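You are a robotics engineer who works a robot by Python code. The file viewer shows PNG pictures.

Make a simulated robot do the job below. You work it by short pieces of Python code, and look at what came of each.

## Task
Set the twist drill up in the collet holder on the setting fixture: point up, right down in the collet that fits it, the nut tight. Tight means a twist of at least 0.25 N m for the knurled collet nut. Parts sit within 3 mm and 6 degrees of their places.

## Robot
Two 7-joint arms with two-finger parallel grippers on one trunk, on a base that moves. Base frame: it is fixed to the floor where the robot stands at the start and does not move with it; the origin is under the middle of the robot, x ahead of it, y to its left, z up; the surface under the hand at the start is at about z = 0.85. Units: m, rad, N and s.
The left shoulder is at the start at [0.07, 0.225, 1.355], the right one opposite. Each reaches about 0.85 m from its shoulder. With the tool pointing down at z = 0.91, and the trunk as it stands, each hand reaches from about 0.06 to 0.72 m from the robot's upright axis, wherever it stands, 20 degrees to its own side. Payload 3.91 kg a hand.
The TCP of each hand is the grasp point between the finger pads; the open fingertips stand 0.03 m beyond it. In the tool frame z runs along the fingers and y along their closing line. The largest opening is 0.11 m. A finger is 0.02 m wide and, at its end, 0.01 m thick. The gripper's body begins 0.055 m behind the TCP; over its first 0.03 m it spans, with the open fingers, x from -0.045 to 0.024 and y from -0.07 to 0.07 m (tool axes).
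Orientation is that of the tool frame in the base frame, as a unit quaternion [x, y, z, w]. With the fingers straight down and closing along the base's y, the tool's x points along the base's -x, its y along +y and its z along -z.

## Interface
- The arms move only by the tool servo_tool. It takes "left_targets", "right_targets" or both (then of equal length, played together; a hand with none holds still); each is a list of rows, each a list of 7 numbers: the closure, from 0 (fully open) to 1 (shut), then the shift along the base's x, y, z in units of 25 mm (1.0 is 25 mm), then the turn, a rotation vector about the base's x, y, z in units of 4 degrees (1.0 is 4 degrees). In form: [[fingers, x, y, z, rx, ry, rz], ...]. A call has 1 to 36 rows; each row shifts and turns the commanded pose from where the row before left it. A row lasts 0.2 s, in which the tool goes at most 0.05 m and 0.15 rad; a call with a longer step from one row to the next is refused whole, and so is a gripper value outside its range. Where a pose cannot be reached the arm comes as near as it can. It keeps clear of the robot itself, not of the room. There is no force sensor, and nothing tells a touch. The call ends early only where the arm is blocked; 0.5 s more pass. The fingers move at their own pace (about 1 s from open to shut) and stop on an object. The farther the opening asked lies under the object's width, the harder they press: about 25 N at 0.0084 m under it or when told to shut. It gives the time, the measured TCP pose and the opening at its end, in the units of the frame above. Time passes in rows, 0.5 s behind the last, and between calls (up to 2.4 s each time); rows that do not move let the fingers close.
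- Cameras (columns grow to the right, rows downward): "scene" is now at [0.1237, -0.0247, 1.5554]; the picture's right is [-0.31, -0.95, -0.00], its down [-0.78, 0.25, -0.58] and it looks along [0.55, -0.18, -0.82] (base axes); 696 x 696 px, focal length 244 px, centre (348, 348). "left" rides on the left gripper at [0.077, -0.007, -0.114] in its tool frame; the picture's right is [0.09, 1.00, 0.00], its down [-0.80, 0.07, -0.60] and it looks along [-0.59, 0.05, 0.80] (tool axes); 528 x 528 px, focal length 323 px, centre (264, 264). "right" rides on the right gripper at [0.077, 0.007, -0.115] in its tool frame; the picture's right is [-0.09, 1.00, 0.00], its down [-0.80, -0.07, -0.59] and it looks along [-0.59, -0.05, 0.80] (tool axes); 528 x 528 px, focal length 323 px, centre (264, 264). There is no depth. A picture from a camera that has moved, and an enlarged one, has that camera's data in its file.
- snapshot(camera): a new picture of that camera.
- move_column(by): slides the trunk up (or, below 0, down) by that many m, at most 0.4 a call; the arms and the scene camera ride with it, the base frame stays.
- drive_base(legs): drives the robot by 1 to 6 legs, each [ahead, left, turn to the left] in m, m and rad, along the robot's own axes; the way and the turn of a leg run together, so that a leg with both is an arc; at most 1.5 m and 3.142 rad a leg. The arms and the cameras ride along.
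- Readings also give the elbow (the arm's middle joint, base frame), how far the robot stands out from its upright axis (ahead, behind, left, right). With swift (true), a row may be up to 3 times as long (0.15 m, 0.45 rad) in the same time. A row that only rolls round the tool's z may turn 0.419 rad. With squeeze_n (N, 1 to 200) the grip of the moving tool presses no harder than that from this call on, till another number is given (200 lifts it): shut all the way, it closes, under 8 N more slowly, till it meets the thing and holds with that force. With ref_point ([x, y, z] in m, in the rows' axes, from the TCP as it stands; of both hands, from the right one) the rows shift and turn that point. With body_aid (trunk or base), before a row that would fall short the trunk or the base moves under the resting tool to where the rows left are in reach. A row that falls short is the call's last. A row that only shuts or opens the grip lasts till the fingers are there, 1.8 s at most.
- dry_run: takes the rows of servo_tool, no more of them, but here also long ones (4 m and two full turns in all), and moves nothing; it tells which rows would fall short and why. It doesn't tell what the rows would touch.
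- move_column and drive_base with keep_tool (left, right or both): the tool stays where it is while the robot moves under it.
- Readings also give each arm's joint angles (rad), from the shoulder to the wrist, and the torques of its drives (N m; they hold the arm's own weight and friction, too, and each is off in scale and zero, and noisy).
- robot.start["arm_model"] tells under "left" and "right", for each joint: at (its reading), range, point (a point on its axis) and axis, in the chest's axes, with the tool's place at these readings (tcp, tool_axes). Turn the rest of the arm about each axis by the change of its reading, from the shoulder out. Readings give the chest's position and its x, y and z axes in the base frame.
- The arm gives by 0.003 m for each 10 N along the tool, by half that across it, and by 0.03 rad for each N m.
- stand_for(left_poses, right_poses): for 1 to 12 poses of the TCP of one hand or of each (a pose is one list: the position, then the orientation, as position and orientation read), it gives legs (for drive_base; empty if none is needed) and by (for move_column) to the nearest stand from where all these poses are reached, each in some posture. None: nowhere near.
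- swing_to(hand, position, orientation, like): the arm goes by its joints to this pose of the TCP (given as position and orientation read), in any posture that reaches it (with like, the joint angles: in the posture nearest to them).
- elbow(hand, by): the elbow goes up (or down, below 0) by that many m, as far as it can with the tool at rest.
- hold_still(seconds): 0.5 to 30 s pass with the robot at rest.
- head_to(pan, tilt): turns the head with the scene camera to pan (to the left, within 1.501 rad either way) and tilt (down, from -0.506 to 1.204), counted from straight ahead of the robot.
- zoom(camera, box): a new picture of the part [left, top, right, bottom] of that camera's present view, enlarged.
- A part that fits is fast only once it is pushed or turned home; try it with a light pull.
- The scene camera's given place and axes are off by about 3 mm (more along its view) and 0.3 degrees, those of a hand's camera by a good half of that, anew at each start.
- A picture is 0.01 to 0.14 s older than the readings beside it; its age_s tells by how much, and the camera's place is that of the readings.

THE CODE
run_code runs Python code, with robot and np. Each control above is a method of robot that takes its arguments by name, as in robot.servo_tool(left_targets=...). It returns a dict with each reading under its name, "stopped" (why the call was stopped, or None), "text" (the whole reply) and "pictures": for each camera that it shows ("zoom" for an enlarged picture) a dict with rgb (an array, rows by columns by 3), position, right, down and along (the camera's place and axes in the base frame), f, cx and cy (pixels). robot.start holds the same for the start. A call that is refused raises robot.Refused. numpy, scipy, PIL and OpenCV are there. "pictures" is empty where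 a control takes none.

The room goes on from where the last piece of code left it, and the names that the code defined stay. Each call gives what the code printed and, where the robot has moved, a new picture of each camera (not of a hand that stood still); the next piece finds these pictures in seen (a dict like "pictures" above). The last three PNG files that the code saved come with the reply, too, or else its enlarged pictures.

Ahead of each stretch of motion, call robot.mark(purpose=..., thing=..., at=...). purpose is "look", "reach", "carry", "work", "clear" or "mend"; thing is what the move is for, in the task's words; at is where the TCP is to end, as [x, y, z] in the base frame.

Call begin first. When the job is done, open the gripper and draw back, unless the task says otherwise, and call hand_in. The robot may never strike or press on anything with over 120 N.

Request:
begin()

```text
The code runs in /workdir/runs/start0.
time_s: 0.0
left_position: [0.3713, 0.0516, 1.1302]
left_orientation: [0.001, 1.0, 0.0, 0.0]
left_opening: 0.1102
left_joint angles: [2.272, 0.318, -2.14, 2.131, -0.956, 0.398, -2.965]
left_joint torques: [12.51, 1.48, 5.07, -2.77, -0.02, 0.06, -0.04]
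left_elbow: [0.2964, 0.304, 1.5336]
right_position: [0.3476, -0.3757, 1.2043]
right_orientation: [0.0, 1.0, 0.001, 0.0]
right_opening: 0.1101
right_joint angles: [0.105, 2.152, 0.0, 2.218, -1.281, 0.52, 2.265]
right_joint torques: [7.8, 10.7, 6.24, -5.08, 0.16, -0.04, -0.11]
right_elbow: [0.073, -0.4755, 1.5233]
trunk travel left (down, up): [-0.85, 0.09]
robot x, y, heading: [-0.0021, -0.0007, -0.002]
stands out: [0.417, 0.265, 0.372, 0.559]
chest position: [0.0035, -0.0018, 1.3548]
chest axes: [[1.0, 0.0, -0.0031], [0.0, 1.0, 0.0014], [0.0031, -0.0014, 1.0]]
head pan, tilt: [-0.316, 0.955]
at 0 s; pictures: scene, right, left
```

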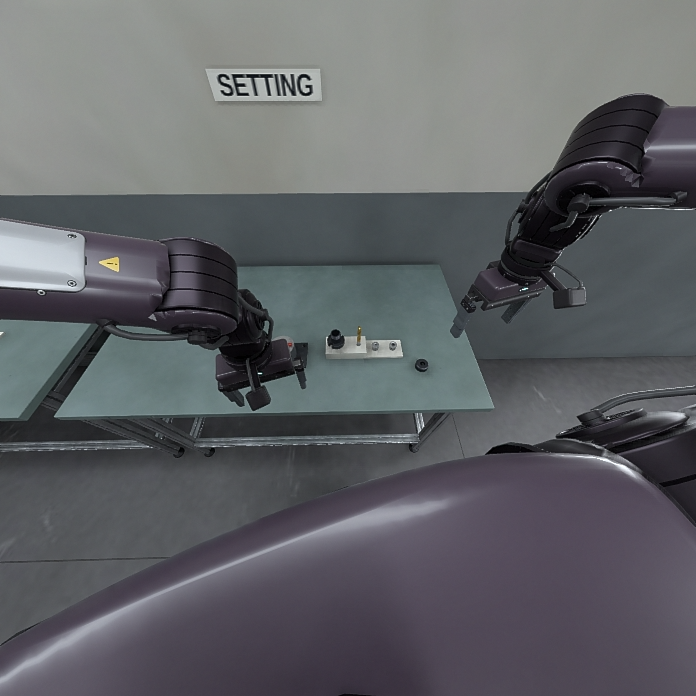

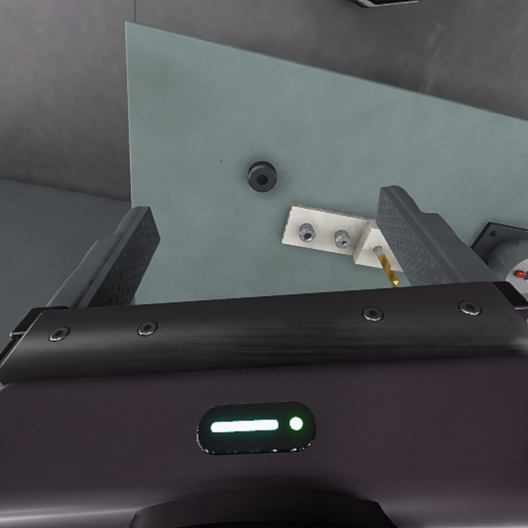

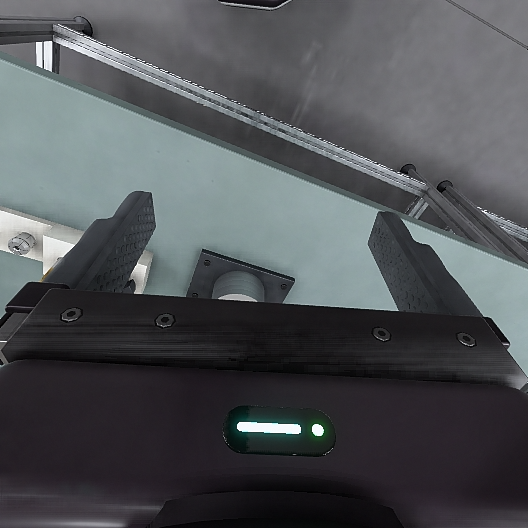

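```python
import json
from PIL import Image
print(robot.start.keys())
print(robot.start['arm_model'])
for k,v in robot.start['pictures'].items():
    print(k,{a:b for a,b in v.items() if a!='rgb'})
z1=robot.zoom(camera='scene',box=[315,300,435,400])
z2=robot.zoom(camera='right',box=[230,140,410,320])
z3=robot.zoom(camera='scene',box=[230,300,350,420])
for i,z in enumerate([z1,z2,z3]):
    p=z['pictures']['zoom']; print({a:b for a,b in p.items() if a!='rgb'},p['rgb'].shape)
```

```text
dict_keys(['stopped', 'text', 'time_s', 'left_position', 'left_orientation', 'left_opening', 'left_joint angles', 'left_joint torques', 'left_elbow', 'right_position', 'right_orientation', 'right_opening', 'right_joint angles', 'right_joint torques', 'right_elbow', 'trunk travel left (down, up)', 'robot x, y, heading', 'stands out', 'chest position', 'chest axes', 'head pan, tilt', 'pictures', 'arm_model'])
{'left': {'at': [2.27172, 0.3173, -2.1403, 2.13175, -0.95557, 0.39811, -2.96531], 'range': [[-1.15192, 2.96706], [-0.40143, 2.56563], [-2.56563, 2.56563], [0.03491, 2.51327], [-1.46608, 1.46608], [-2.00713, 2.00713], [-3.00197, 3.00197]], 'point': [[0.0658, 0.1569, 0.0002], [0.0658, 0.2269, 0.0001], [0.131, 0.2551, 0.0554], [0.2941, 0.3047, 0.1796], [0.3349, 0.0609, 0.0364], [0.3639, 0.0557, -0.0325], [0.3642, 0.0556, -0.0875]], 'axis': [[0.0, -1.0, 0.0014], [-0.6472, 0.0011, 0.7623], [-0.7242, -0.3128, -0.6145], [0.4169, 0.5112, -0.7516], [-0.9055, 0.161, -0.3927], [0.1755, 0.9845, -0.0009], [-0.0052, 0.0019, 1.0]], 'slides': [False, False, False, False, False, False, False], 'tcp': [0.3649, 0.0553, -0.2225], 'tool_axes': [[-1.0, 0.0001, -0.0052], [0.0001, 1.0, -0.0018], [0.0052, -0.0019, -1.0]]}, 'right': {'at': [0.1042, 2.15234, 0.00052, 2.21796, -1.2809, 0.52063, 2.26544], 'range':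 [[-1.15192, 2.96706], [-0.40143, 2.56563], [-2.56563, 2.56563], [0.03491, 2.51327], [-1.46608, 1.46608], [-2.00713, 2.00713], [-3.00197, 3.00197]], 'point': [[0.0658, -0.1531, 0.0006], [0.0658, -0.2231, 0.0007], [0.0605, -0.2982, 0.05], [0.0681, -0.4736, 0.167], [0.3153, -0.3433, 0.1075], [0.3395, -0.3721, 0.0426], [0.3398, -0.3721, -0.0124]], 'axis': [[0.0, -1.0, 0.0014], [-0.9943, -0.0001, -0.1071], [-0.0588, -0.8349, 0.5473], [-0.09, 0.5504, 0.83], [0.5525, -0.6658, 0.5015], [0.7683, 0.6401, 0.0033], [0.0055, -0.0014, -1.0]], 'slides': [False, False, False, False, False, False, False], 'tcp': [0.3406, -0.3723, -0.1474], 'tool_axes': [[-1.0, 0.0, -0.0055], [0.0, 1.0, -0.0014], [0.0055, -0.0014, -1.0]]}}
scene {'position': array([ 0.1237, -0.0247,  1.5554]), 'right': array([-3.110e-01, -9.504e-01, -4.000e-04]), 'down': array([-0.777 ,  0.2545, -0.5757]), 'along': array([ 0.5473, -0.1788, -0.8176]), 'f': 244.2, 'cx': 348.0, 'cy': 348.0, 'age_s': 0.019}
right {'position': array([ 0.2713, -0.3695,  1.3177]), 'right': array([0.0878, 0.9961, 0.0023]), 'down': array([ 0.803 , -0.0722,  0.5917]), 'along': array([ 0.5896, -0.0501, -0.8062]), 'f': 323.1, 'cx': 264.0, 'cy': 264.0, 'age_s': 0.016}
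left {'position': array([0.2951, 0.0458, 1.2438]), 'right': array([-8.820e-02,  9.961e-01,  7.000e-04]), 'down': array([0.802 , 0.0706, 0.5932]), 'along': array([ 0.5908,  0.0529, -0.805 ]), 'f': 323.1, 'cx': 264.0, 'cy': 264.0, 'age_s': 0.016}
{'position': array([ 0.1237, -0.0247,  1.5554]), 'right': array([-3.110e-01, -9.504e-01, -4.000e-04]), 'down': array([-0.777 ,  0.2545, -0.5757]), 'along': array([ 0.5473, -0.1788, -0.8176]), 'f': 1416.3, 'cx': 191.4, 'cy': 336.4, 'age_s': 0.019} (696, 696, 3)
{'position': array([ 0.2713, -0.3695,  1.3177]), 'right': array([0.0878, 0.9961, 0.0023]), 'down': array([ 0.803 , -0.0722,  0.5917]), 'along': array([ 0.5896, -0.0501, -0.8062]), 'f': 947.7, 'cx': 99.7, 'cy': 363.7, 'age_s': 0.016} (528, 528, 3)
{'position': array([ 0.1237, -0.0247,  1.5554]), 'right': array([-3.110e-01, -9.504e-01, -4.000e-04]), 'down': array([-0.777 ,  0.2545, -0.5757]), 'along': array([ 0.5473, -0.1788, -0.8176]), 'f': 1416.3, 'cx': 684.4, 'cy': 278.4, 'age_s': 0.019} (696, 696, 3)
at 0 s; pictures: 002_zoom.png, 003_zoom.png, 004_zoom.png
```

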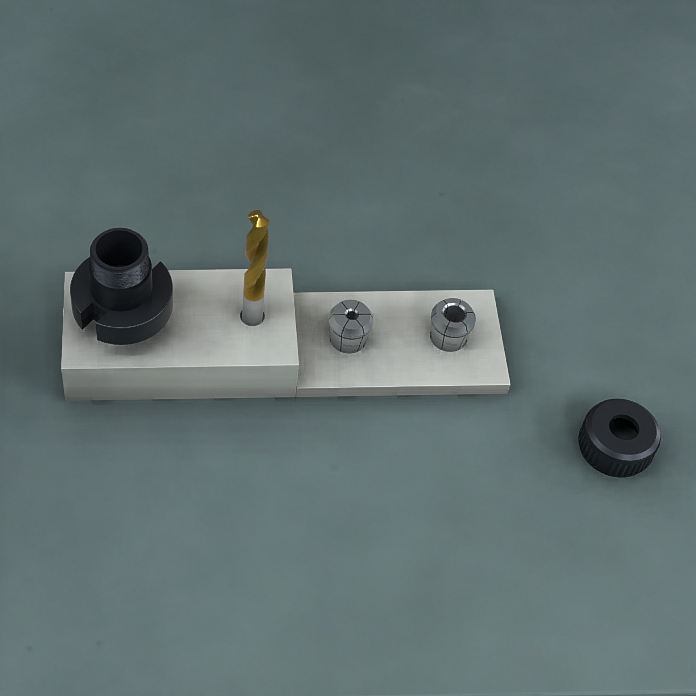

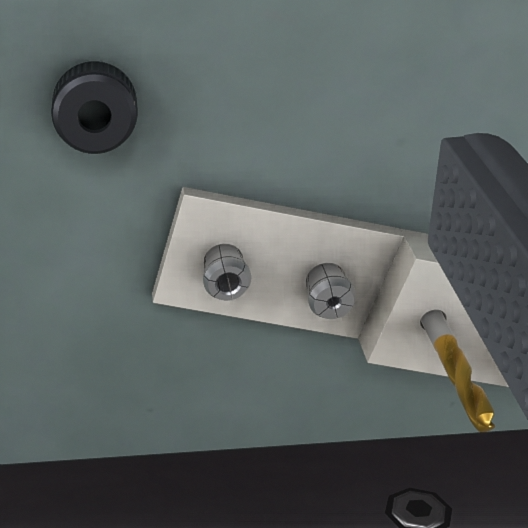

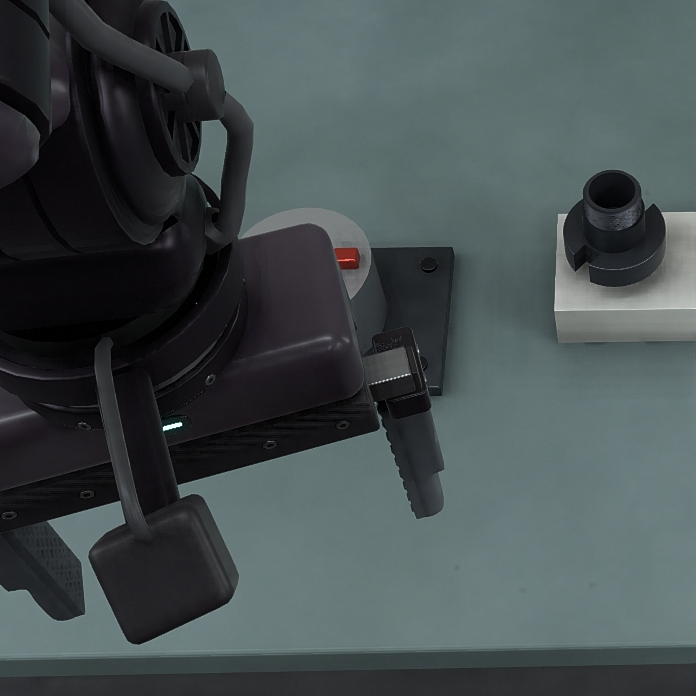

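```python
def ray(p,u,v):
    d=p['along']+p['right']*(u-p['cx'])/p['f']+p['down']*(v-p['cy'])/p['f']
    return p['position'],d/np.linalg.norm(d)
def onz(p,u,v,z):
    o,d=ray(p,u,v); return o+d*(z-o[2])/d[2]
def proj(p,X):
    r=np.array(X)-p['position']; 
    M=np.array([p['right'],p['down'],p['along']]).T
    c=np.linalg.solve(M,r.T).T
    return np.stack([p['cx']+p['f']*c[...,0]/c[...,2],p['cy']+p['f']*c[...,1]/c[...,2]],-1)
def tri(*obs):
    A=np.zeros((3,3));b=np.zeros(3)
    for p,u,v in obs:
        o,d=ray(p,u,v);M=np.eye(3)-np.outer(d,d);A+=M;b+=M@o
    X=np.linalg.solve(A,b)
    res=[np.linalg.norm(np.cross(X-ray(p,u,v)[0],ray(p,u,v)[1])) for p,u,v in obs]
    return X.round(4),np.round(res,4)
Z1,Z2,Z3=[z['pictures']['zoom'] for z in (z1,z2,z3)]
print('nut',tri((Z1,623,427),(Z2,94,116)))
print('colletR',tri((Z1,455,313),(Z2,229,284)))
print('colletL',tri((Z1,352,314),(Z2,334,302)))
print('drill tip',tri((Z1,257,213),(Z2,487,421)))
print('drill base',tri((Z1,252,317),(Z2,433,321)))
print('plate corners',tri((Z1,510,385),(Z2,183,192)),tri((Z1,493,290),(Z2,153,302)))
def zm(cam,box):
    return robot.zoom(camera=cam,box=box)['pictures']['zoom']
ZA=zm('right',[440,200,528,320])
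ZB=zm('left',[180,230,300,320])
ZC=zm('left',[0,200,170,310])
```

```text
nut (array([ 0.447 , -0.3869,  0.8709]), array([0.0006, 0.0006]))
colletR (array([ 0.5405, -0.3231,  0.8855]), array([0.0004, 0.0004]))
colletL (array([ 0.5592, -0.2661,  0.8835]), array([0.0002, 0.0002]))
drill tip (array([ 0.5777, -0.2104,  0.9715]), array([0.0024, 0.0024]))
drill base (array([ 0.5774, -0.2104,  0.8813]), array([0.0003, 0.0003]))
plate corners (array([ 0.4986, -0.3441,  0.8586]), array([0.0001, 0.0001])) (array([ 0.5648, -0.3637,  0.8602]), array([0.0002, 0.0002]))
at 0 s; pictures: 005_zoom.png, 006_zoom.png, 007_zoom.png
```

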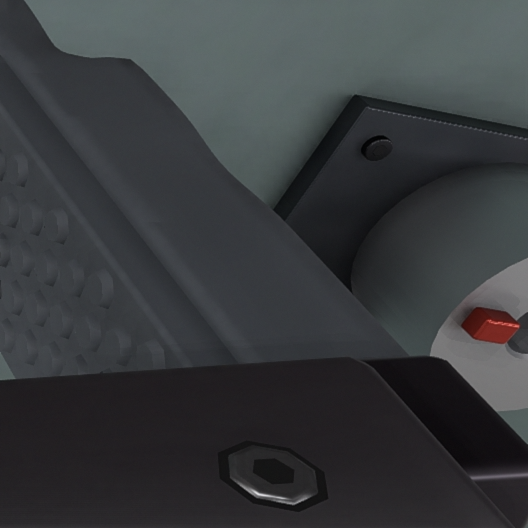

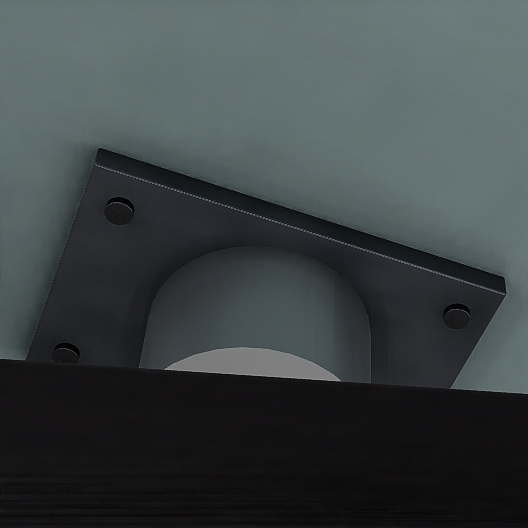

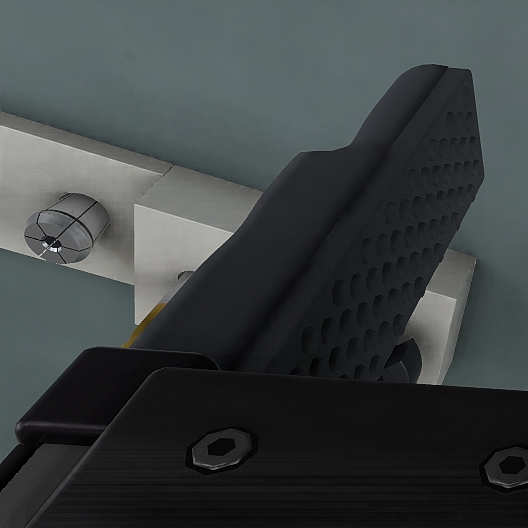

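```python
import cv2
def crop(p,box,s=4,name='c.png',gamma=1.0,pts=None,lines=None):
    x0,y0,x1,y1=box
    im=p['rgb'][y0:y1,x0:x1].astype(np.float32)/255
    im=cv2.resize(im,None,fx=s,fy=s,interpolation=cv2.INTER_CUBIC)
    im=(np.clip(im,0,1)**gamma*255).astype(np.uint8).copy()
    step=20 if (x1-x0)>100 else 10
    for x in range((x0//step+1)*step,x1,step):
        X=int((x-x0)*s); cv2.line(im,(X,0),(X,6),(255,255,0),1); cv2.putText(im,str(x),(X-12,18),0,0.35,(255,255,0),1)
    for y in range((y0//step+1)*step,y1,step):
        Y=int((y-y0)*s); cv2.line(im,(0,Y),(6,Y),(255,255,0),1); cv2.putText(im,str(y),(8,Y+4),0,0.35,(255,255,0),1)
    if pts is not None:
        for u,v in pts:
            cv2.circle(im,(int(round((u-x0)*s)),int(round((v-y0)*s))),1,(0,255,0),-1)
    if lines is not None:
        for L in lines:
            L=((np.array(L)-[x0,y0])*s*16).astype(np.int32)
            cv2.polylines(im,[L],False,(0,255,0),1,cv2.LINE_AA,4)
    Image.fromarray(im).save(name)
crop(Z1,(50,210,200,370),6,'a.png',0.55)
crop(Z1,(220,190,490,370),4,'b.png',0.9)
print('fix corner',tri((Z3,442,388),(ZA,366,107),(ZB,95,165)))
print('bolt',tri((ZA,377,149),(ZB,119,213)))
print('key',tri((Z3,349,254),(ZA,497,326)))
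for z in (0.90,0.91,0.92,0.93,0.94): print(z,onz(Z1,119,247,z),onz(Z3,310,262,z))
```

```text
fix corner (array([ 0.5643, -0.0213,  0.8552]), array([0.0015, 0.0013, 0.0028]))
bolt (array([ 0.5823, -0.013 ,  0.8579]), array([0.0019, 0.0019]))
key (array([0.6226, 0.0085, 0.9172]), array([0.0019, 0.0019]))
0.9 [ 0.63732536 -0.14741844  0.9       ] [0.63981402 0.03147105 0.9       ]
0.91 [ 0.62948854 -0.14554602  0.91      ] [0.63193922 0.030614   0.91      ]
0.92 [ 0.62165172 -0.1436736   0.92      ] [0.62406443 0.02975695 0.92      ]
0.93 [ 0.61381489 -0.14180118  0.93      ] [0.61618963 0.0288999  0.93      ]
0.94 [ 0.60597807 -0.13992876  0.94      ] [0.60831484 0.02804285 0.94      ]
at 0 s; pictures: a.png, b.png
```

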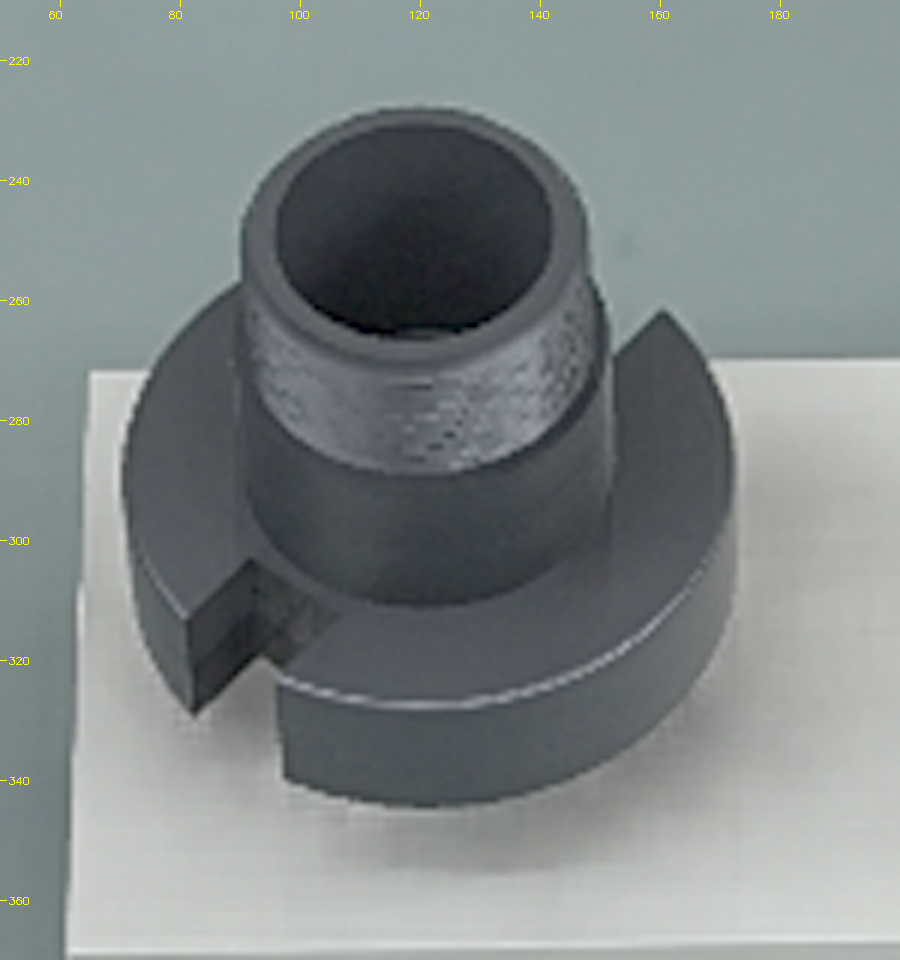

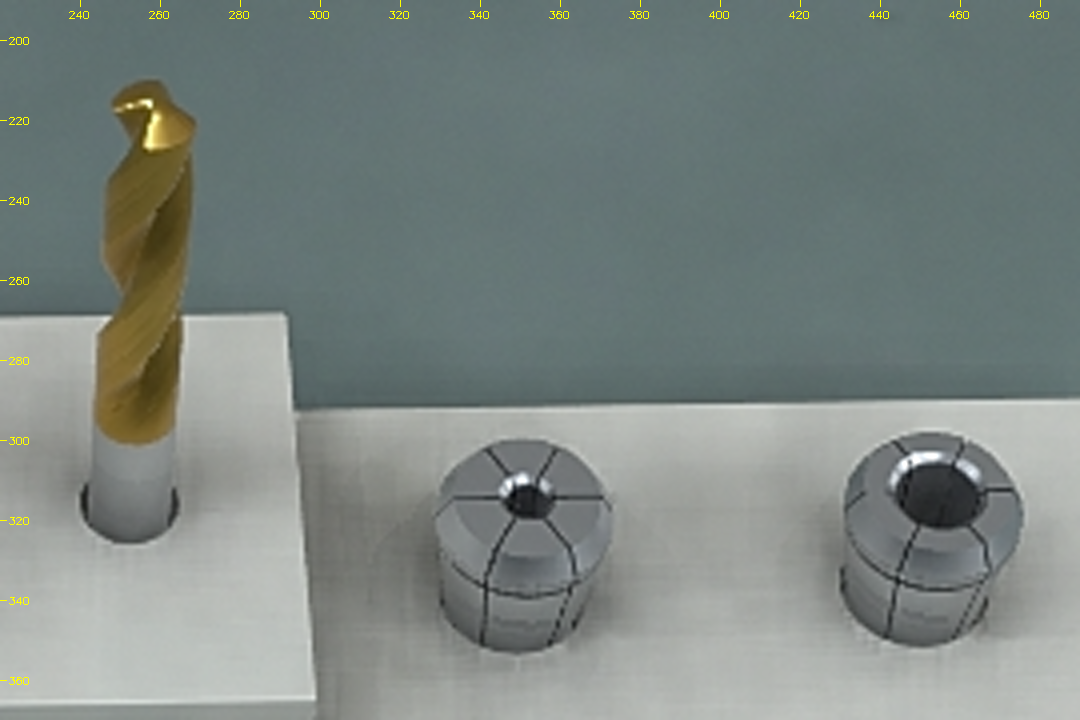

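```python
from scipy.spatial.transform import Rotation as R
from scipy.optimize import least_squares
S0=robot.start['pictures']['scene']
for uv in [(55,418),(494,408),(440,264),(418,452),(208,452)]:
    print(uv,onz(S0,*uv,0.85).round(3),onz(S0,*uv,0.05).round(3))
DOWN=R.from_quat([0,1,0,0])
def ori(yaw,tilt=0):
    return R.from_euler('z',yaw,degrees=True)*DOWN*R.from_euler('y',tilt,degrees=True)
poses=[[0.62,0.03,0.96,*ori(0).as_quat()],[0.62,0.03,1.12,*ori(0).as_quat()],[0.61,-0.14,0.93,*ori(0).as_quat()],[0.447,-0.387,0.885,*ori(0).as_quat()]]
r=robot.stand_for(right_poses=poses);print(r['text'])
def rows_to(p0,R0,p1,R1,g):
    return [g,*((np.array(p1)-p0)/0.025),*(np.degrees((R1*R0.inv()).as_rotvec())/4)]
p0=np.array(robot.start['right_position']);R0=R.from_quat(robot.start['right_orientation'])
print(robot.dry_run(right_targets=[rows_to(p0,R0,[0.62,0.03,0.96],ori(0),0)])['text'])
```

```text
(55, 418) [0.625 0.718 0.85 ] [1.193 1.561 0.05 ]
(494, 408) [ 0.249 -0.528  0.85 ] [ 0.391 -1.099  0.05 ]
(440, 264) [ 0.918 -0.735  0.85 ] [ 1.818 -1.541  0.05 ]
(418, 452) [ 0.208 -0.252  0.85 ] [ 0.304 -0.51   0.05 ]
(208, 452) [0.386 0.29  0.85 ] [0.683 0.647 0.05 ]
legs: [[0.075, 0.075, 0.0]]
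by: -0.1
right hand would fall short: row 1 (row 1: joint 1, 2 at its end (1 is at the shoulder); short by 0.267 m and 0.0 rad; no clear posture reaches the last pose from here; it does with the base 0.1 m ahead and 0.0 to the left; it does with the tool turned by [0.192, -0.192, 0.0] rad about the base axes; with body_aid the robot looks for a place from which the rows are in reach)
at 0 s; pictures: scene
```

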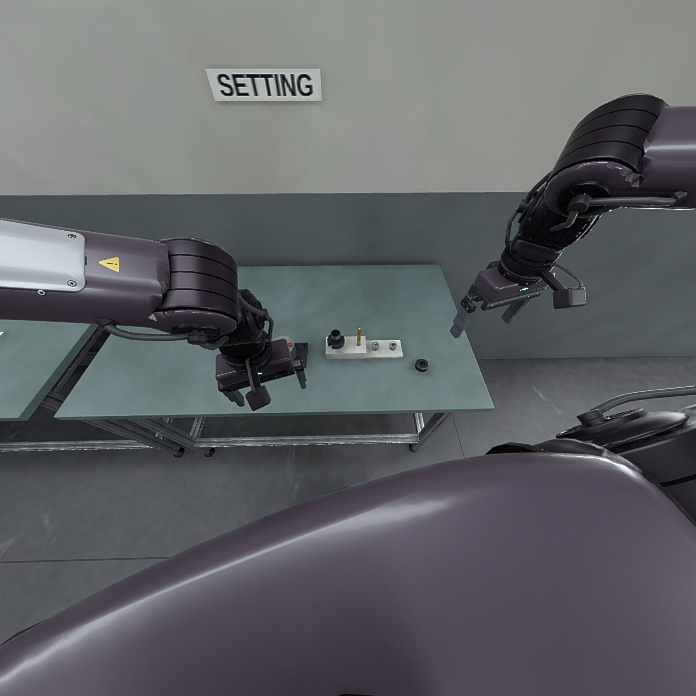

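```python
AM=robot.start['arm_model']
def fk(hand,q,full=False):
    m=AM[hand];Rm=np.eye(3);t=np.zeros(3);pts=[]
    for i in range(7):
        a=np.array(m['axis'][i]);a=a/np.linalg.norm(a);p=np.array(m['point'][i])
        pts.append(Rm@p+t)
        Ri=R.from_rotvec(a*(q[i]-m['at'][i])).as_matrix()
        t=Rm@(p-Ri@p)+t;Rm=Rm@Ri
    P=Rm@np.array(m['tcp'])+t;O=Rm@np.array(m['tool_axes']).T
    return (P,O,np.array(pts)) if full else (P,O)
def ik(hand,P,O,q0,chest,yaw=0,w=0.003):
    Rc=R.from_euler('z',yaw).as_matrix()
    Pl=Rc.T@(np.array(P)-chest);Ol=Rc.T@O.as_matrix()
    rg=np.array(AM[hand]['range'])
    def f(q):
        p,o=fk(hand,q)
        return np.r_[p-Pl,0.2*R.from_matrix(o@Ol.T).as_rotvec(),w*(q-q0)]
    s=least_squares(f,np.clip(q0,rg[:,0]+1e-3,rg[:,1]-1e-3),bounds=(rg[:,0],rg[:,1]))
    e=np.linalg.norm(s.fun[:6]);pts=fk(hand,s.x,True)[2]
    return s.x,e,(Rc@pts[3]+chest)
np.set_printoptions(precision=4,suppress=True,linewidth=160)
qR=np.array(robot.start['right_joint angles']);qL=np.array(robot.start['left_joint angles'])
for name,ch,yw in [('A',[0.08,0.075,1.255],0),('B',[0.11,0.10,1.355],0),('C',[0.11,0.10,1.255],0),('D',[0.12,0.15,1.3],-0.29),('E',[0.09,0.03,1.355],0)]:
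    print(name)
    for P in [[0.61,-0.14,0.93],[0.62,0.03,0.97],[0.62,0.03,1.12],[0.54,-0.323,0.90],[0.447,-0.387,0.885]]:
        q,e,el=ik('right',P,ori(0),qR,np.array(ch),yw,0.0005)
        print('  ',P,q.round(2),round(e,4),el.round(2))
```

```text
A
   [0.61, -0.14, 0.93] [-1.15  2.57  0.72  1.63 -0.89  0.31  2.59] 0.0155 [ 0.39 -0.3   1.35]
   [0.62, 0.03, 0.97] [-1.15  2.57  0.97  1.8  -0.84  0.21  2.82] 0.0847 [ 0.39 -0.3   1.35]
   [0.62, 0.03, 1.12] [-1.15  2.57  1.38  1.69 -1.3   0.32  2.74] 0.0674 [ 0.39 -0.29  1.36]
   [0.54, -0.323, 0.9] [-0.96  2.33  0.25  1.68 -0.7   0.33  2.31] 0.0 [ 0.33 -0.36  1.36]
   [0.447, -0.387, 0.885] [-0.65  1.98 -0.02  1.83 -0.81  0.15  2.02] 0.0 [ 0.23 -0.42  1.34]
B
   [0.61, -0.14, 0.93] [-1.15  2.57  0.41  1.74 -0.5   0.18  2.65] 0.0444 [ 0.42 -0.28  1.44]
   [0.62, 0.03, 0.97] [-1.15  2.57  0.71  1.89 -0.59  0.11  2.82] 0.099 [ 0.42 -0.28  1.45]
   [0.62, 0.03, 1.12] [-1.15  2.57  1.12  1.8  -1.09  0.27  2.81] 0.0501 [ 0.42 -0.27  1.45]
   [0.54, -0.323, 0.9] [ 0.51  1.07 -0.73  1.39 -1.34 -0.4   1.65] 0.0 [ 0.27 -0.38  1.23]
   [0.447, -0.387, 0.885] [ 0.03  1.36 -0.53  1.57 -1.08 -0.21  1.58] 0.0 [ 0.2  -0.41  1.28]
C
   [0.61, -0.14, 0.93] [-1.1   2.57  0.63  1.69 -0.87  0.32  2.61] 0.0 [ 0.41 -0.28  1.36]
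   [0.62, 0.03, 0.97] [-1.15  2.57  0.98  1.83 -0.92  0.21  2.83] 0.0607 [ 0.42 -0.27  1.35]
   [0.62, 0.03, 1.12] [-1.15  2.57  1.41  1.72 -1.41  0.34  2.74] 0.0446 [ 0.42 -0.27  1.36]
   [0.54, -0.323, 0.9] [ 0.9   1.26 -1.04  1.6  -1.47 -0.19  1.86] 0.0 [ 0.27 -0.4   1.2 ]
   [0.447, -0.387, 0.885] [-0.33  1.84 -0.27  1.84 -0.92  0.1   1.88] 0.0 [ 0.22 -0.41  1.32]
D
   [0.61, -0.14, 0.93] [-1.15  2.57  0.68  1.73 -0.64  0.19  2.42] 0.0751 [ 0.31 -0.3   1.39]
   [0.62, 0.03, 0.97] [-1.15  2.57  0.9   1.93 -0.64  0.12  2.63] 0.1323 [ 0.31 -0.3   1.4 ]
   [0.62, 0.03, 1.12] [-1.15  2.57  1.29  1.85 -1.04  0.27  2.65] 0.0988 [ 0.31 -0.29  1.4 ]
   [0.54, -0.323, 0.9] [-1.15  2.57  0.31  1.52 -0.49  0.36  2.23] 0.024 [ 0.3  -0.3   1.39]
   [0.447, -0.387, 0.885] [ 0.7   1.02 -0.79  1.31 -1.46 -0.4   1.38] 0.0 [ 0.16 -0.35  1.18]
E
   [0.61, -0.14, 0.93] [-1.15  2.57  0.51  1.79 -0.5   0.13  2.71] 0.0778 [ 0.4  -0.35  1.45]
   [0.62, 0.03, 0.97] [-1.15  2.57  0.76  1.91 -0.53  0.09  2.86] 0.1446 [ 0.4  -0.34  1.45]
   [0.62, 0.03, 1.12] [-1.15  2.57  1.13  1.83 -0.93  0.23  2.88] 0.0949 [ 0.4  -0.34  1.46]
   [0.54, -0.323, 0.9] [ 0.61  0.94 -0.81  1.42 -1.4  -0.49  1.8 ] 0.0 [ 0.28 -0.43  1.21]
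   [0.447, -0.387, 0.885] [ 0.18  1.23 -0.61  1.66 -1.19 -0.36  1.72] 0.0 [ 0.19 -0.47  1.25]
at 0 s; pictures: none, as the robot has not moved
```

```python
rng=np.random.default_rng(0)
def sols(hand,P,O,ch,yw=0,n=40):
    rg=np.array(AM[hand]['range']);out=[]
    for i in range(n):
        q0=rng.uniform(rg[:,0],rg[:,1])
        q,e,el=ik(hand,P,O,q0,np.array(ch),yw,0.0002)
        if e<5e-4:
            mar=np.min(np.minimum(q-rg[:,0],rg[:,1]-q)[:6]);out.append((mar,q,el))
    out.sort(key=lambda a:-a[0]);return out
import time
t=time.time()
for name,ch,yw in [('A',[0.08,0.075,1.255],0),('B',[0.11,0.10,1.355],0),('F',[0.13,0.18,1.355],0)]:
    print(name)
    for P in [[0.61,-0.14,0.93],[0.62,0.03,0.97],[0.62,0.03,1.1],[0.447,-0.387,0.885]]:
        s=sols('right',P,ori(0),ch,yw,25)
        print(' ',P,len(s))
        for m,q,el in s[:3]: print('     ',round(m,2),q.round(2),el.round(2))
print(time.time()-t)
```

```text
A
  [0.61, -0.14, 0.93] 4
      0.0 [ 2.03  0.42 -2.57  1.57 -0.78  0.42  2.68] [ 0.4  -0.26  1.37]
      0.0 [ 1.45  0.68 -1.59  1.41 -1.47 -0.08  2.3 ] [ 0.39 -0.32  1.23]
      0.0 [ 2.03  0.42 -2.57  1.57 -0.78  0.42  2.68] [ 0.4  -0.26  1.37]
  [0.62, 0.03, 0.97] 9
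      0.38 [ 1.9   0.13 -2.19  1.34 -1.08  0.44  2.8 ] [ 0.43 -0.17  1.34]
      0.2 [ 1.77  0.18 -1.98  1.28 -1.27  0.3   2.68] [ 0.44 -0.18  1.31]
      0.15 [ 2.03  0.03 -2.41  1.4  -0.81  0.58  2.97] [ 0.42 -0.15  1.38]
  [0.62, 0.03, 1.1] 3
      0.0 [ 2.    0.17 -1.9   1.26 -1.46  0.48  2.61] [ 0.42 -0.18  1.37]
      0.0 [ 2.    0.17 -1.9   1.26 -1.46  0.48  2.61] [ 0.42 -0.18  1.37]
      0.0 [ 2.    0.18 -1.9   1.26 -1.47  0.48  2.61] [ 0.42 -0.18  1.37]
  [0.447, -0.387, 0.885] 13
      0.39 [-0.68  2.18 -0.16  1.85 -0.58  0.23  2.15] [ 0.27 -0.4   1.38]
      0.38 [-0.68  2.18 -0.16  1.85 -0.57  0.23  2.15] [ 0.27 -0.4   1.38]
      0.34 [ 1.78 -0.06  2.15  1.81  0.98  0.08  3.  ] [ 0.44 -0.15  1.31]
B
  [0.61, -0.14, 0.93] 12
      0.31 [ 1.64  0.63 -2.26  1.49 -0.93  0.11  2.45] [ 0.43 -0.29  1.36]
      0.23 [ 0.19  0.02  0.01  1.58  0.09 -1.78 -0.1 ] [ 0.25 -0.13  1.07]
      0.23 [ 0.19  0.03 -0.01  1.58  0.16 -1.78 -0.15] [ 0.25 -0.13  1.07]
  [0.62, 0.03, 0.97] 9
      0.42 [ 1.66  0.23 -2.14  1.39 -1.04  0.18  2.75] [ 0.47 -0.18  1.37]
      0.15 [ 0.32 -0.11 -0.32  1.51  0.01 -1.85  0.33] [ 0.29 -0.08  1.08]
      0.15 [ 0.32 -0.12 -0.3   1.51 -0.04 -1.85  0.36] [ 0.29 -0.08  1.08]
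  [0.62, 0.03, 1.1] 7
      0.26 [ 1.92  0.29 -2.06  1.53 -1.2   0.36  2.79] [ 0.45 -0.19  1.45]
      0.19 [ 1.87  0.31 -1.98  1.51 -1.27  0.31  2.76] [ 0.46 -0.2   1.43]
      0.0 [ 1.7   0.35 -1.74  1.46 -1.47  0.14  2.68] [ 0.46 -0.21  1.39]
  [0.447, -0.387, 0.885] 17
      0.4 [ 1.44  1.43 -2.16  1.62 -0.86 -0.05  1.75] [ 0.23 -0.42  1.34]
      0.33 [-0.01 -0.01  0.77  1.69 -0.01 -1.68 -0.77] [ 0.19 -0.14  1.06]
      0.32 [ 0.04 -0.03  0.9   1.67 -0.46 -1.69 -0.44] [ 0.2  -0.13  1.06]
F
  [0.61, -0.14, 0.93] 9
      0.45 [ 1.56  0.88 -2.12  1.51 -1.02  0.03  2.21] [ 0.4  -0.26  1.34]
      0.4 [ 1.59  0.87 -2.17  1.52 -0.99  0.04  2.23] [ 0.4  -0.26  1.35]
      0.38 [ 1.47  0.91 -1.98  1.5  -1.08 -0.02  2.16] [ 0.39 -0.27  1.33]
  [0.62, 0.03, 0.97] 12
      0.12 [ 0.2  -0.05 -0.15  1.68 -0.05 -1.89  0.2 ] [ 0.28 -0.03  1.07]
      0.12 [ 0.2  -0.07 -0.11  1.68 -0.16 -1.89  0.27] [ 0.28 -0.02  1.07]
      0.09 [ 0.27  0.1  -0.4   1.64  0.61 -1.92 -0.22] [ 0.3  -0.07  1.07]
  [0.62, 0.03, 1.1] 4
      0.0 [ 1.72  0.61 -1.75  1.66 -1.47  0.12  2.62] [ 0.45 -0.2   1.39]
      0.0 [ 1.72  0.61 -1.75  1.66 -1.47  0.12  2.62] [ 0.45 -0.2   1.39]
      0.0 [ 1.72  0.61 -1.75  1.66 -1.47  0.12  2.62] [ 0.45 -0.2   1.39]
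  [0.447, -0.387, 0.885] 14
      0.61 [ 1.2   1.49 -1.92  1.42 -0.86  0.07  1.53] [ 0.23 -0.34  1.33]
      0.59 [ 0.93  1.5  -1.63  1.42 -0.88  0.05  1.51] [ 0.23 -0.34  1.33]
      0.57 [ 0.73  1.49 -1.41  1.41 -0.9   0.04  1.5 ] [ 0.23 -0.34  1.33]
54.53710675239563
at 0 s; pictures: none, as the robot has not moved
```

```python
def obs_pose(az,el,dist,target,off=20,top=True):
    a,e=np.radians([az,el])
    h=np.array([np.cos(a),np.sin(a),0]);Z=np.array([0,0,1.])
    look=h*np.cos(e)+Z*np.sin(e)
    cam=np.array(target)-look*dist
    et=e+np.radians(off)*(1 if top else -1)
    z=h*np.cos(et)+Z*np.sin(et)
    x=(-h*np.sin(et)+Z*np.cos(et))*(1 if top else -1)
    y=np.cross(z,x);O=R.from_matrix(np.array([x,y,z]).T)
    return cam-O.apply([0.077,-0.007,-0.114]),O,cam
ch=np.array([0.105,0.11,1.355])
for az in (-90,-75,-60):
  for el in (-20,-32):
    for top in (True,False):
        P,O,cam=obs_pose(az,el,0.31,[0.62,0.03,0.96],18,top)
        q0=qL.copy()
        best=None
        for q7 in (-2.9,0,2.5):
            q0[6]=q7
            q,e,elb=ik('left',P,O,q0,ch,0,0.002)
            if best is None or e<best[1]: best=(q,e,elb)
        print(az,el,top,P.round(3),best[0].round(2),round(best[1],4),best[2].round(2))
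```

```text
-90 -20 True [0.613 0.21  0.985] [ 0.82  0.72 -1.36  1.12 -0.44  1.12 -2.59] 0.0001 [0.35 0.52 1.19]
-90 -20 False [0.627 0.184 1.057] [ 1.49  0.81 -1.88  1.57 -0.51  0.57  0.95] 0.0 [0.39 0.54 1.33]
-90 -32 True [0.613 0.201 1.022] [ 1.08  0.86 -1.65  1.4  -0.25  0.89 -2.32] 0.0001 [0.36 0.55 1.26]
-90 -32 False [0.627 0.161 1.086] [ 1.66  0.7  -1.91  1.62 -0.69  0.45  1.07] 0.0 [0.41 0.52 1.37]
-75 -20 True [0.567 0.202 0.985] [ 0.78  0.94 -1.66  1.52  0.31  0.76 -2.18] 0.0001 [0.31 0.57 1.22]
-75 -20 False [0.587 0.181 1.057] [ 1.57  0.96 -2.04  1.89 -0.29  0.23  1.2 ] 0.0 [0.36 0.57 1.35]
-75 -32 True [0.569 0.193 1.022] [ 1.19  1.02 -1.98  1.75  0.21  0.51 -2.1 ] 0.0001 [0.33 0.58 1.28]
-75 -32 False [0.593 0.158 1.086] [ 1.72  0.82 -1.98  1.9  -0.57  0.16  1.38] 0.0 [0.39 0.54 1.38]
-60 -20 True [0.524 0.182 0.985] [ 0.84  0.96 -1.98  1.75  0.71  0.37 -2.18] 0.0001 [0.31 0.57 1.22]
-60 -20 False [0.549 0.167 1.057] [ 1.6   1.01 -2.14  2.14 -0.16 -0.17  1.36] 0.0 [0.34 0.58 1.35]
-60 -32 True [0.528 0.175 1.022] [ 1.19  1.05 -2.17  1.99  0.48  0.11 -2.14] 0.0001 [0.32 0.59 1.28]
-60 -32 False [0.561 0.147 1.086] [ 1.75  0.84 -2.02  2.1  -0.54 -0.16  1.67] 0.0 [0.38 0.55 1.38]
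at 0 s; pictures: none, as the robot has not moved
```

```python
ST={}
def upd(r):
    for k,v in r.items():
        if k not in('pictures','text'): ST[k]=v
    if r.get('stopped'): print('STOPPED',r['stopped'])
    return r
upd(robot.start)
def pose(h): return np.array(ST[h+'_position'],float),R.from_quat(ST[h+'_orientation'])
robot.mark(purpose='reach',thing='collet holder',at=[0.448,-0.256,1.204])
r=upd(robot.drive_base(legs=[[0.10,0.12,0.0]]));print(r['text'])
PL,OL,cam=obs_pose(-85,-25,0.33,[0.62,0.03,0.96],18,True)
print(PL,cam)
from scipy.spatial.transform import Slerp
def path_rows(p0,R0,way,g=0,vmax=0.04,wmax=0.13,ease=True):
    """way: list of (p,R) ; straight pieces, eased at both ends of the whole"""
    P=[np.array(p0,float)]+[np.array(w[0],float) for w in way];O=[R0]+[w[1] for w in way]
    L=[max(np.linalg.norm(P[i+1]-P[i])/vmax,(O[i+1]*O[i].inv()).magnitude()/wmax,1e-6) for i in range(len(way))]
    S=np.r_[0,np.cumsum(L)];n=int(np.ceil(S[-1]+(1 if ease else 0)))
    w=np.ones(n)
    if ease and n>=3: w[0]=w[-1]=0.5
    s=np.r_[0,np.cumsum(w)]/w.sum()*S[-1];s[-1]=S[-1]
    pp=np.array([np.interp(s,S,np.array(P)[:,k]) for k in range(3)]).T
    oo=Slerp(S,R.concatenate(O))(np.clip(s,0,S[-1]))
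    gs=np.full(n,g,float) if np.isscalar(g) else np.interp(np.linspace(0,1,n),np.linspace(0,1,len(g)),g)
    return [[float(x) for x in rows_to(pp[i],oo[i],pp[i+1],oo[i+1],gs[i])] for i in range(n)]
p0,R0=pose('left')
print(np.degrees((OL*R0.inv()).as_rotvec()))
rowsL=path_rows(p0,R0,[(PL,OL)])
print(len(rowsL));print(robot.dry_run(left_targets=rowsL)['text'])
```

```text
time_s: 2.0
left_position: [0.4728, 0.1727, 1.1287]
left_orientation: [0.001, 1.0, -0.001, -0.001]
left_opening: 0.1102
left_joint angles: [2.272, 0.316, -2.14, 2.131, -0.956, 0.4, -2.965]
left_joint torques: [12.95, 0.83, 5.43, -3.01, -0.07, 0.01, -0.01]
left_elbow: [0.4023, 0.4254, 1.5341]
right_position: [0.4484, -0.2555, 1.2041]
right_orientation: [0.0, 1.0, 0.001, -0.002]
right_opening: 0.1101
right_joint angles: [0.106, 2.152, -0.002, 2.218, -1.283, 0.522, 2.264]
right_joint torques: [8.15, 10.21, 5.86, -4.59, 0.06, -0.12, -0.15]
right_elbow: [0.1748, -0.353, 1.5215]
trunk travel left (down, up): [-0.85, 0.09]
robot x, y, heading: [0.0971, 0.1234, -0.001]
stands out: [0.418, 0.265, 0.373, 0.557]
chest position: [0.1049, 0.1191, 1.3552]
chest axes: [[1.0, 0.0001, -0.0039], [-0.0001, 1.0, 0.0003], [0.0039, -0.0003, 1.0]]
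head pan, tilt: [-0.316, 0.955]
[0.596  0.224  1.0091] [0.5939 0.3279 1.0995]
[-67.2978  61.9316  76.3771]
17
every row is in reach
at 2 s; pictures: scene, right, left
```

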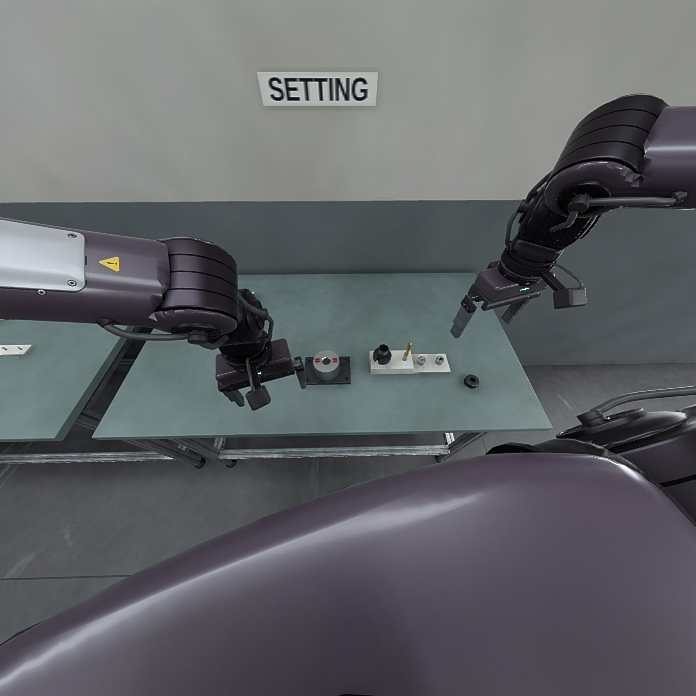

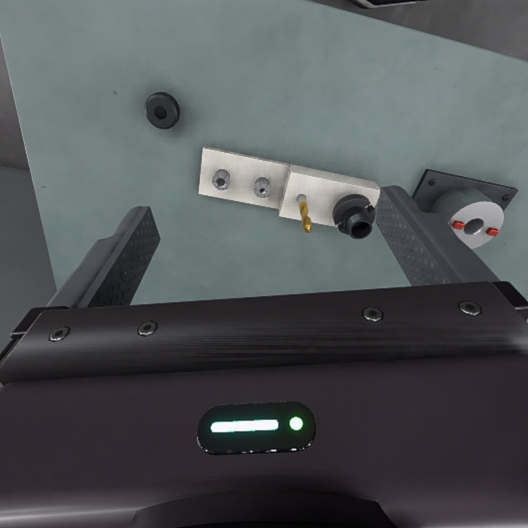

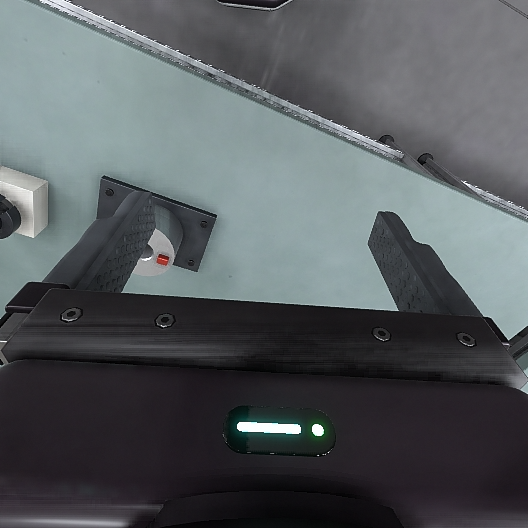

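```python
V={}
V['s_fix']=zm('scene',[268,308,384,424])
V['s_rack']=zm('scene',[366,305,482,421])
V['r_fix']=zm('right',[425,165,525,265])
V['r_hold']=zm('right',[290,170,378,258])
V['r_col']=zm('right',[195,140,283,228])
V['r_nut']=zm('right',[118,66,206,154])
V['l_fix']=zm('left',[110,185,210,285])
def tile(keys,name,gamma=0.7):
    ims=[(255*(V[k]['rgb']/255.)**gamma).astype(np.uint8) for k in keys]
    Image.fromarray(np.hstack(ims)).save(name)
tile(['s_fix','s_rack'],'a.png');tile(['r_fix','r_hold'],'b.png');tile(['r_col','r_nut','l_fix'],'c.png')
```

```text
at 2 s; pictures: a.png, b.png, c.png
```

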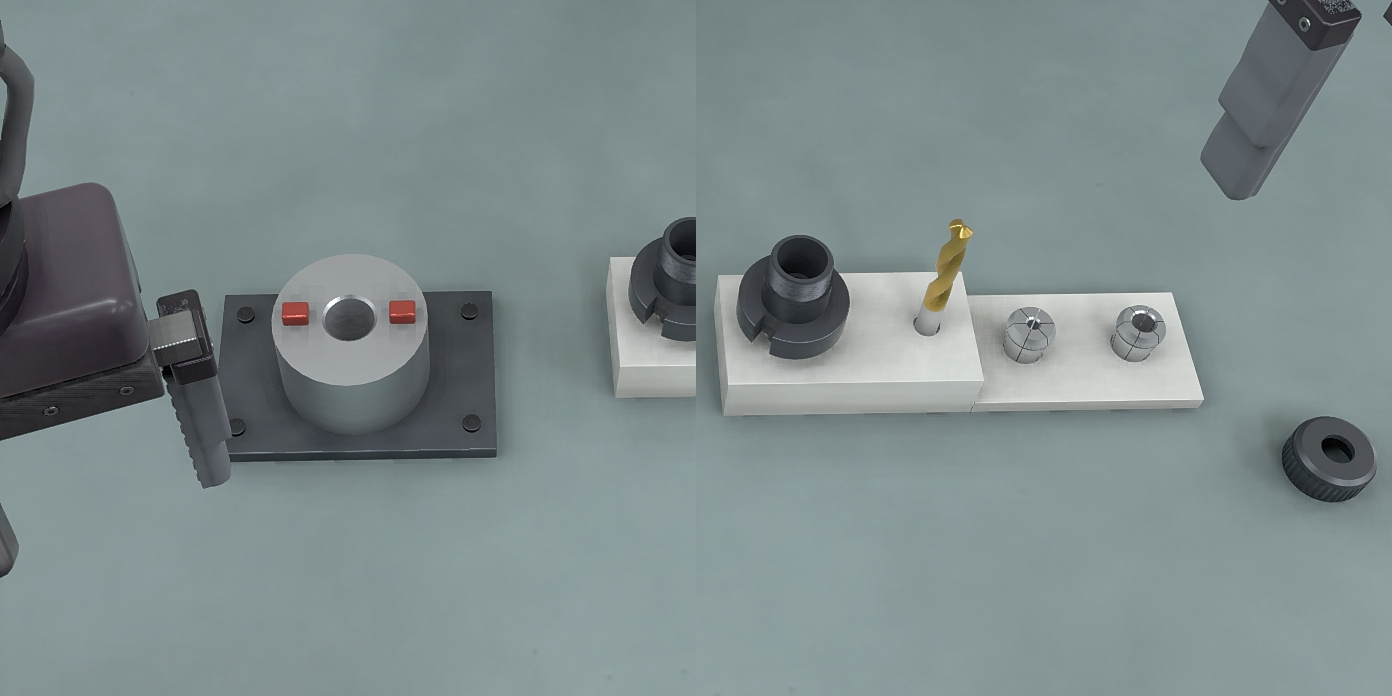

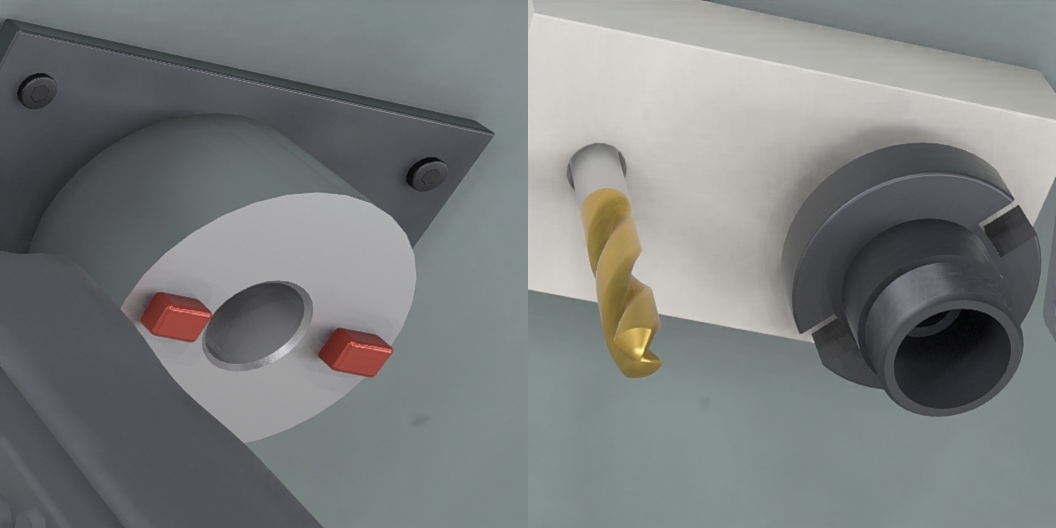

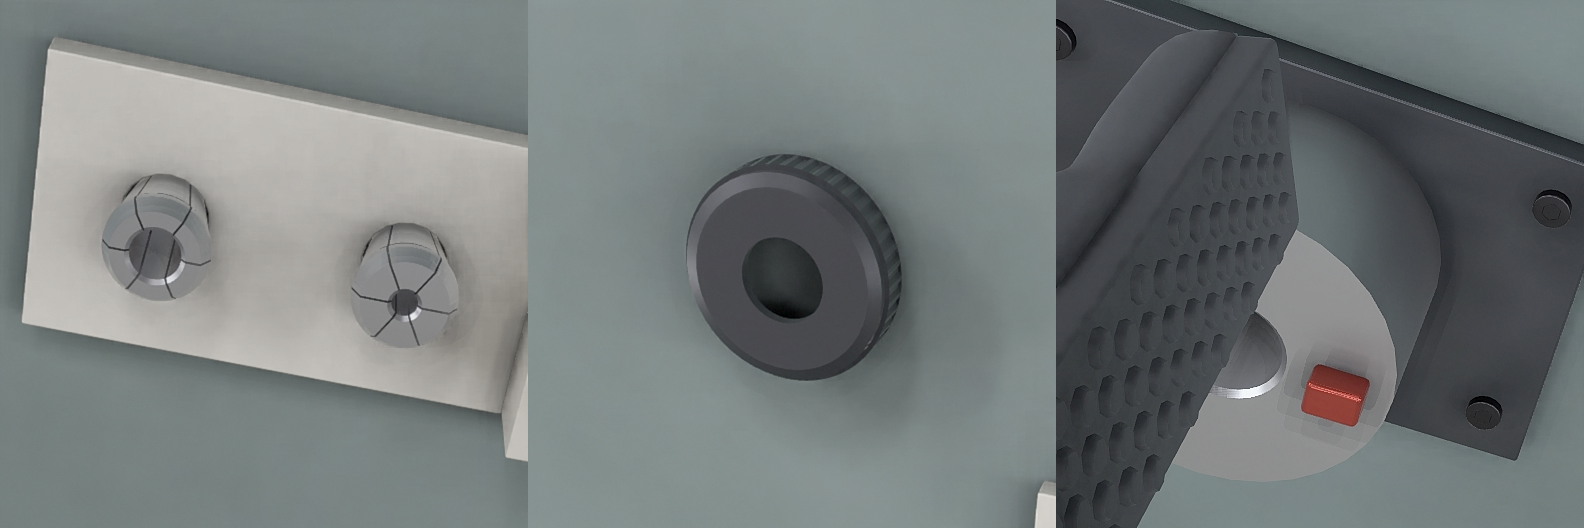

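```python
from scipy.ndimage import map_coordinates, gaussian_filter
def circ(c,r,th,n=(0,0,1)):
    n=np.array(n,float);n/=np.linalg.norm(n)
    e1=np.array([1.,0,0]);e1-=n*(e1@n);e1/=np.linalg.norm(e1);e2=np.cross(n,e1)
    return np.array(c)+r*(np.outer(np.cos(th),e1)+np.outer(np.sin(th),e2))
def gray(p,s=0.8):
    if '_g' not in p: p['_g']=[gaussian_filter(np.sqrt(p['rgb'][...,k].astype(float)),s) for k in range(3)]
    return p['_g']
def samp(p,uv):
    return np.stack([map_coordinates(g,[uv[...,1]-0.5,uv[...,0]-0.5],order=1,mode='nearest') for g in gray(p)],-1)
def edges(p,c,r,rng_deg=(0,360),w=4,n=(0,0,1),N=90,sign=0):
    th=np.radians(np.linspace(*rng_deg,N))
    uv=proj(p,circ(c,r,th,n));t=proj(p,circ(c,r,th+1e-3,n))-uv;t/=np.linalg.norm(t,axis=1)[:,None]
    nn=np.c_[t[:,1],-t[:,0]];nn*=np.sign(np.sum(nn*(uv-proj(p,c)),1))[:,None]
    s=np.arange(-w,w+.01,0.1)
    I=samp(p,uv[:,None]+nn[:,None]*s[None,:,None]+nn[:,None]*0.5)-samp(p,uv[:,None]+nn[:,None]*s[None,:,None]-nn[:,None]*0.5)
    G=np.linalg.norm(I,axis=2) if sign==0 else sign*I.sum(2)
    k=G.argmax(1);ok=(k>0)&(k<len(s)-1)
    return (uv+nn*s[k][:,None])[ok]
def onplane(p,uv,c,n=(0,0,1)):
    d=p['along']+np.outer((uv[:,0]-p['cx'])/p['f'],p['right'])+np.outer((uv[:,1]-p['cy'])/p['f'],p['down'])
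    n=np.array(n,float);return p['position']+d*(((np.array(c)-p['position'])@n)/(d@n))[:,None]
def fit1(p,c,r,rng_deg=(0,360),ws=(6,3,2),fixr=False,sign=0):
    """one view; z kept (or r kept and z free)"""
    c=np.array(c,float)
    for w in ws:
        uv=edges(p,c,r,rng_deg,w,sign=sign)
        def f(x):
            cc=np.array([x[0],x[1],x[2] if fixr else c[2]]);rr=r if fixr else x[2]
            return (np.linalg.norm(onplane(p,uv,cc)-cc,axis=1)-rr)*1e3
        s=least_squares(f,[c[0],c[1],c[2] if fixr else r],loss='cauchy',f_scale=0.15,x_scale=1e-3)
        if fixr: c=s.x.copy()
        else: c=np.array([s.x[0],s.x[1],c[2]]);r=s.x[2]
    return c,r,np.median(np.abs(s.fun))
def cl(p,c,r,n=(0,0,1)): return proj(p,circ(c,r,np.linspace(0,2*np.pi,73),n))
def fitN(ps,c,r,rngs=None,show=True):
    out=[]
    for i,(p,uv) in enumerate(ps):
        c0=onz(p,*uv,c[2]);cc,rr,e=fit1(p,c0,r,(0,360) if rngs is None else rngs[i]);out.append((p,cc,rr,e))
    X,res=tri(*[(p,*proj(p,cc)) for p,cc,rr,e in out])
    rs=[rr*(X[2]-p['position'][2])/(cc[2]-p['position'][2]) for p,cc,rr,e in out]
    if show: print(X,'res',res,'dia',np.round(np.array(rs)*2e3,1),'e',np.round([o[3] for o in out],2))
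    return X,out
print('fix top');F,oF=fitN([(V['s_fix'],(350,317)),(V['r_fix'],(258,326))],[0,0,0.912],0.0135)
print('hold top');H,oH=fitN([(V['s_rack'],(106,257)),(V['r_hold'],(425,357))],[0,0,0.94],0.016)
print('hold bore');Hb,oHb=fitN([(V['s_rack'],(106,257)),(V['r_hold'],(425,357))],[0,0,0.94],0.0128)
print('keys',tri((V['s_fix'],295,309),(V['r_fix'],362,361),(V['l_fix'],276,406)),tri((V['s_fix'],402,307),(V['r_fix'],185,324)))
print('nut',tri((V['s_rack'],642,449),(V['r_nut'],254,279)))
print('col',tri((V['s_rack'],447,321),(V['r_col'],155,255)))
print('drill',tri((V['s_rack'],231,325),(V['r_hold'],69,168)),tri((V['s_rack'],264,225),(V['r_hold'],112,358)))
crop(V['r_hold'],(240,130,528,430),3,'a.png',0.6,lines=[cl(V['r_hold'],*oH[1][1:3]),cl(V['r_hold'],*oHb[1][1:3])])
crop(V['s_rack'],(25,220,175,370),6,'b.png',0.6,lines=[cl(V['s_rack'],*oH[0][1:3]),cl(V['s_rack'],*oHb[0][1:3])])
crop(V['s_fix'],(260,245,440,395),5,'c.png',0.8,lines=[cl(V['s_fix'],*oF[0][1:3])])
```

```text
fix top
[0.6326 0.0354 0.9075] res [0.0014 0.0014] dia [26.  28.5] e [0.08 0.06]
hold top
[ 0.598  -0.1397  0.9489] res [0.0005 0.0005] dia [27.3 30.3] e [0.26 0.13]
hold bore
[ 0.5985 -0.1399  0.9487] res [0.0008 0.0008] dia [27.3 25.3] e [0.28 0.04]
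keys (array([0.6424, 0.0616, 0.9166]), array([0.0017, 0.0004, 0.0022])) (array([0.6243, 0.0088, 0.9179]), array([0.0005, 0.0005]))
nut (array([ 0.4477, -0.3888,  0.8688]), array([0.0024, 0.0024]))
col (array([ 0.5421, -0.3239,  0.8843]), array([0.0016, 0.0016]))
drill (array([ 0.5762, -0.2113,  0.8838]), array([0.0013, 0.0013])) (array([ 0.5767, -0.2109,  0.9741]), array([0.0008, 0.0008]))
at 2 s; pictures: a.png, b.png, c.png
```

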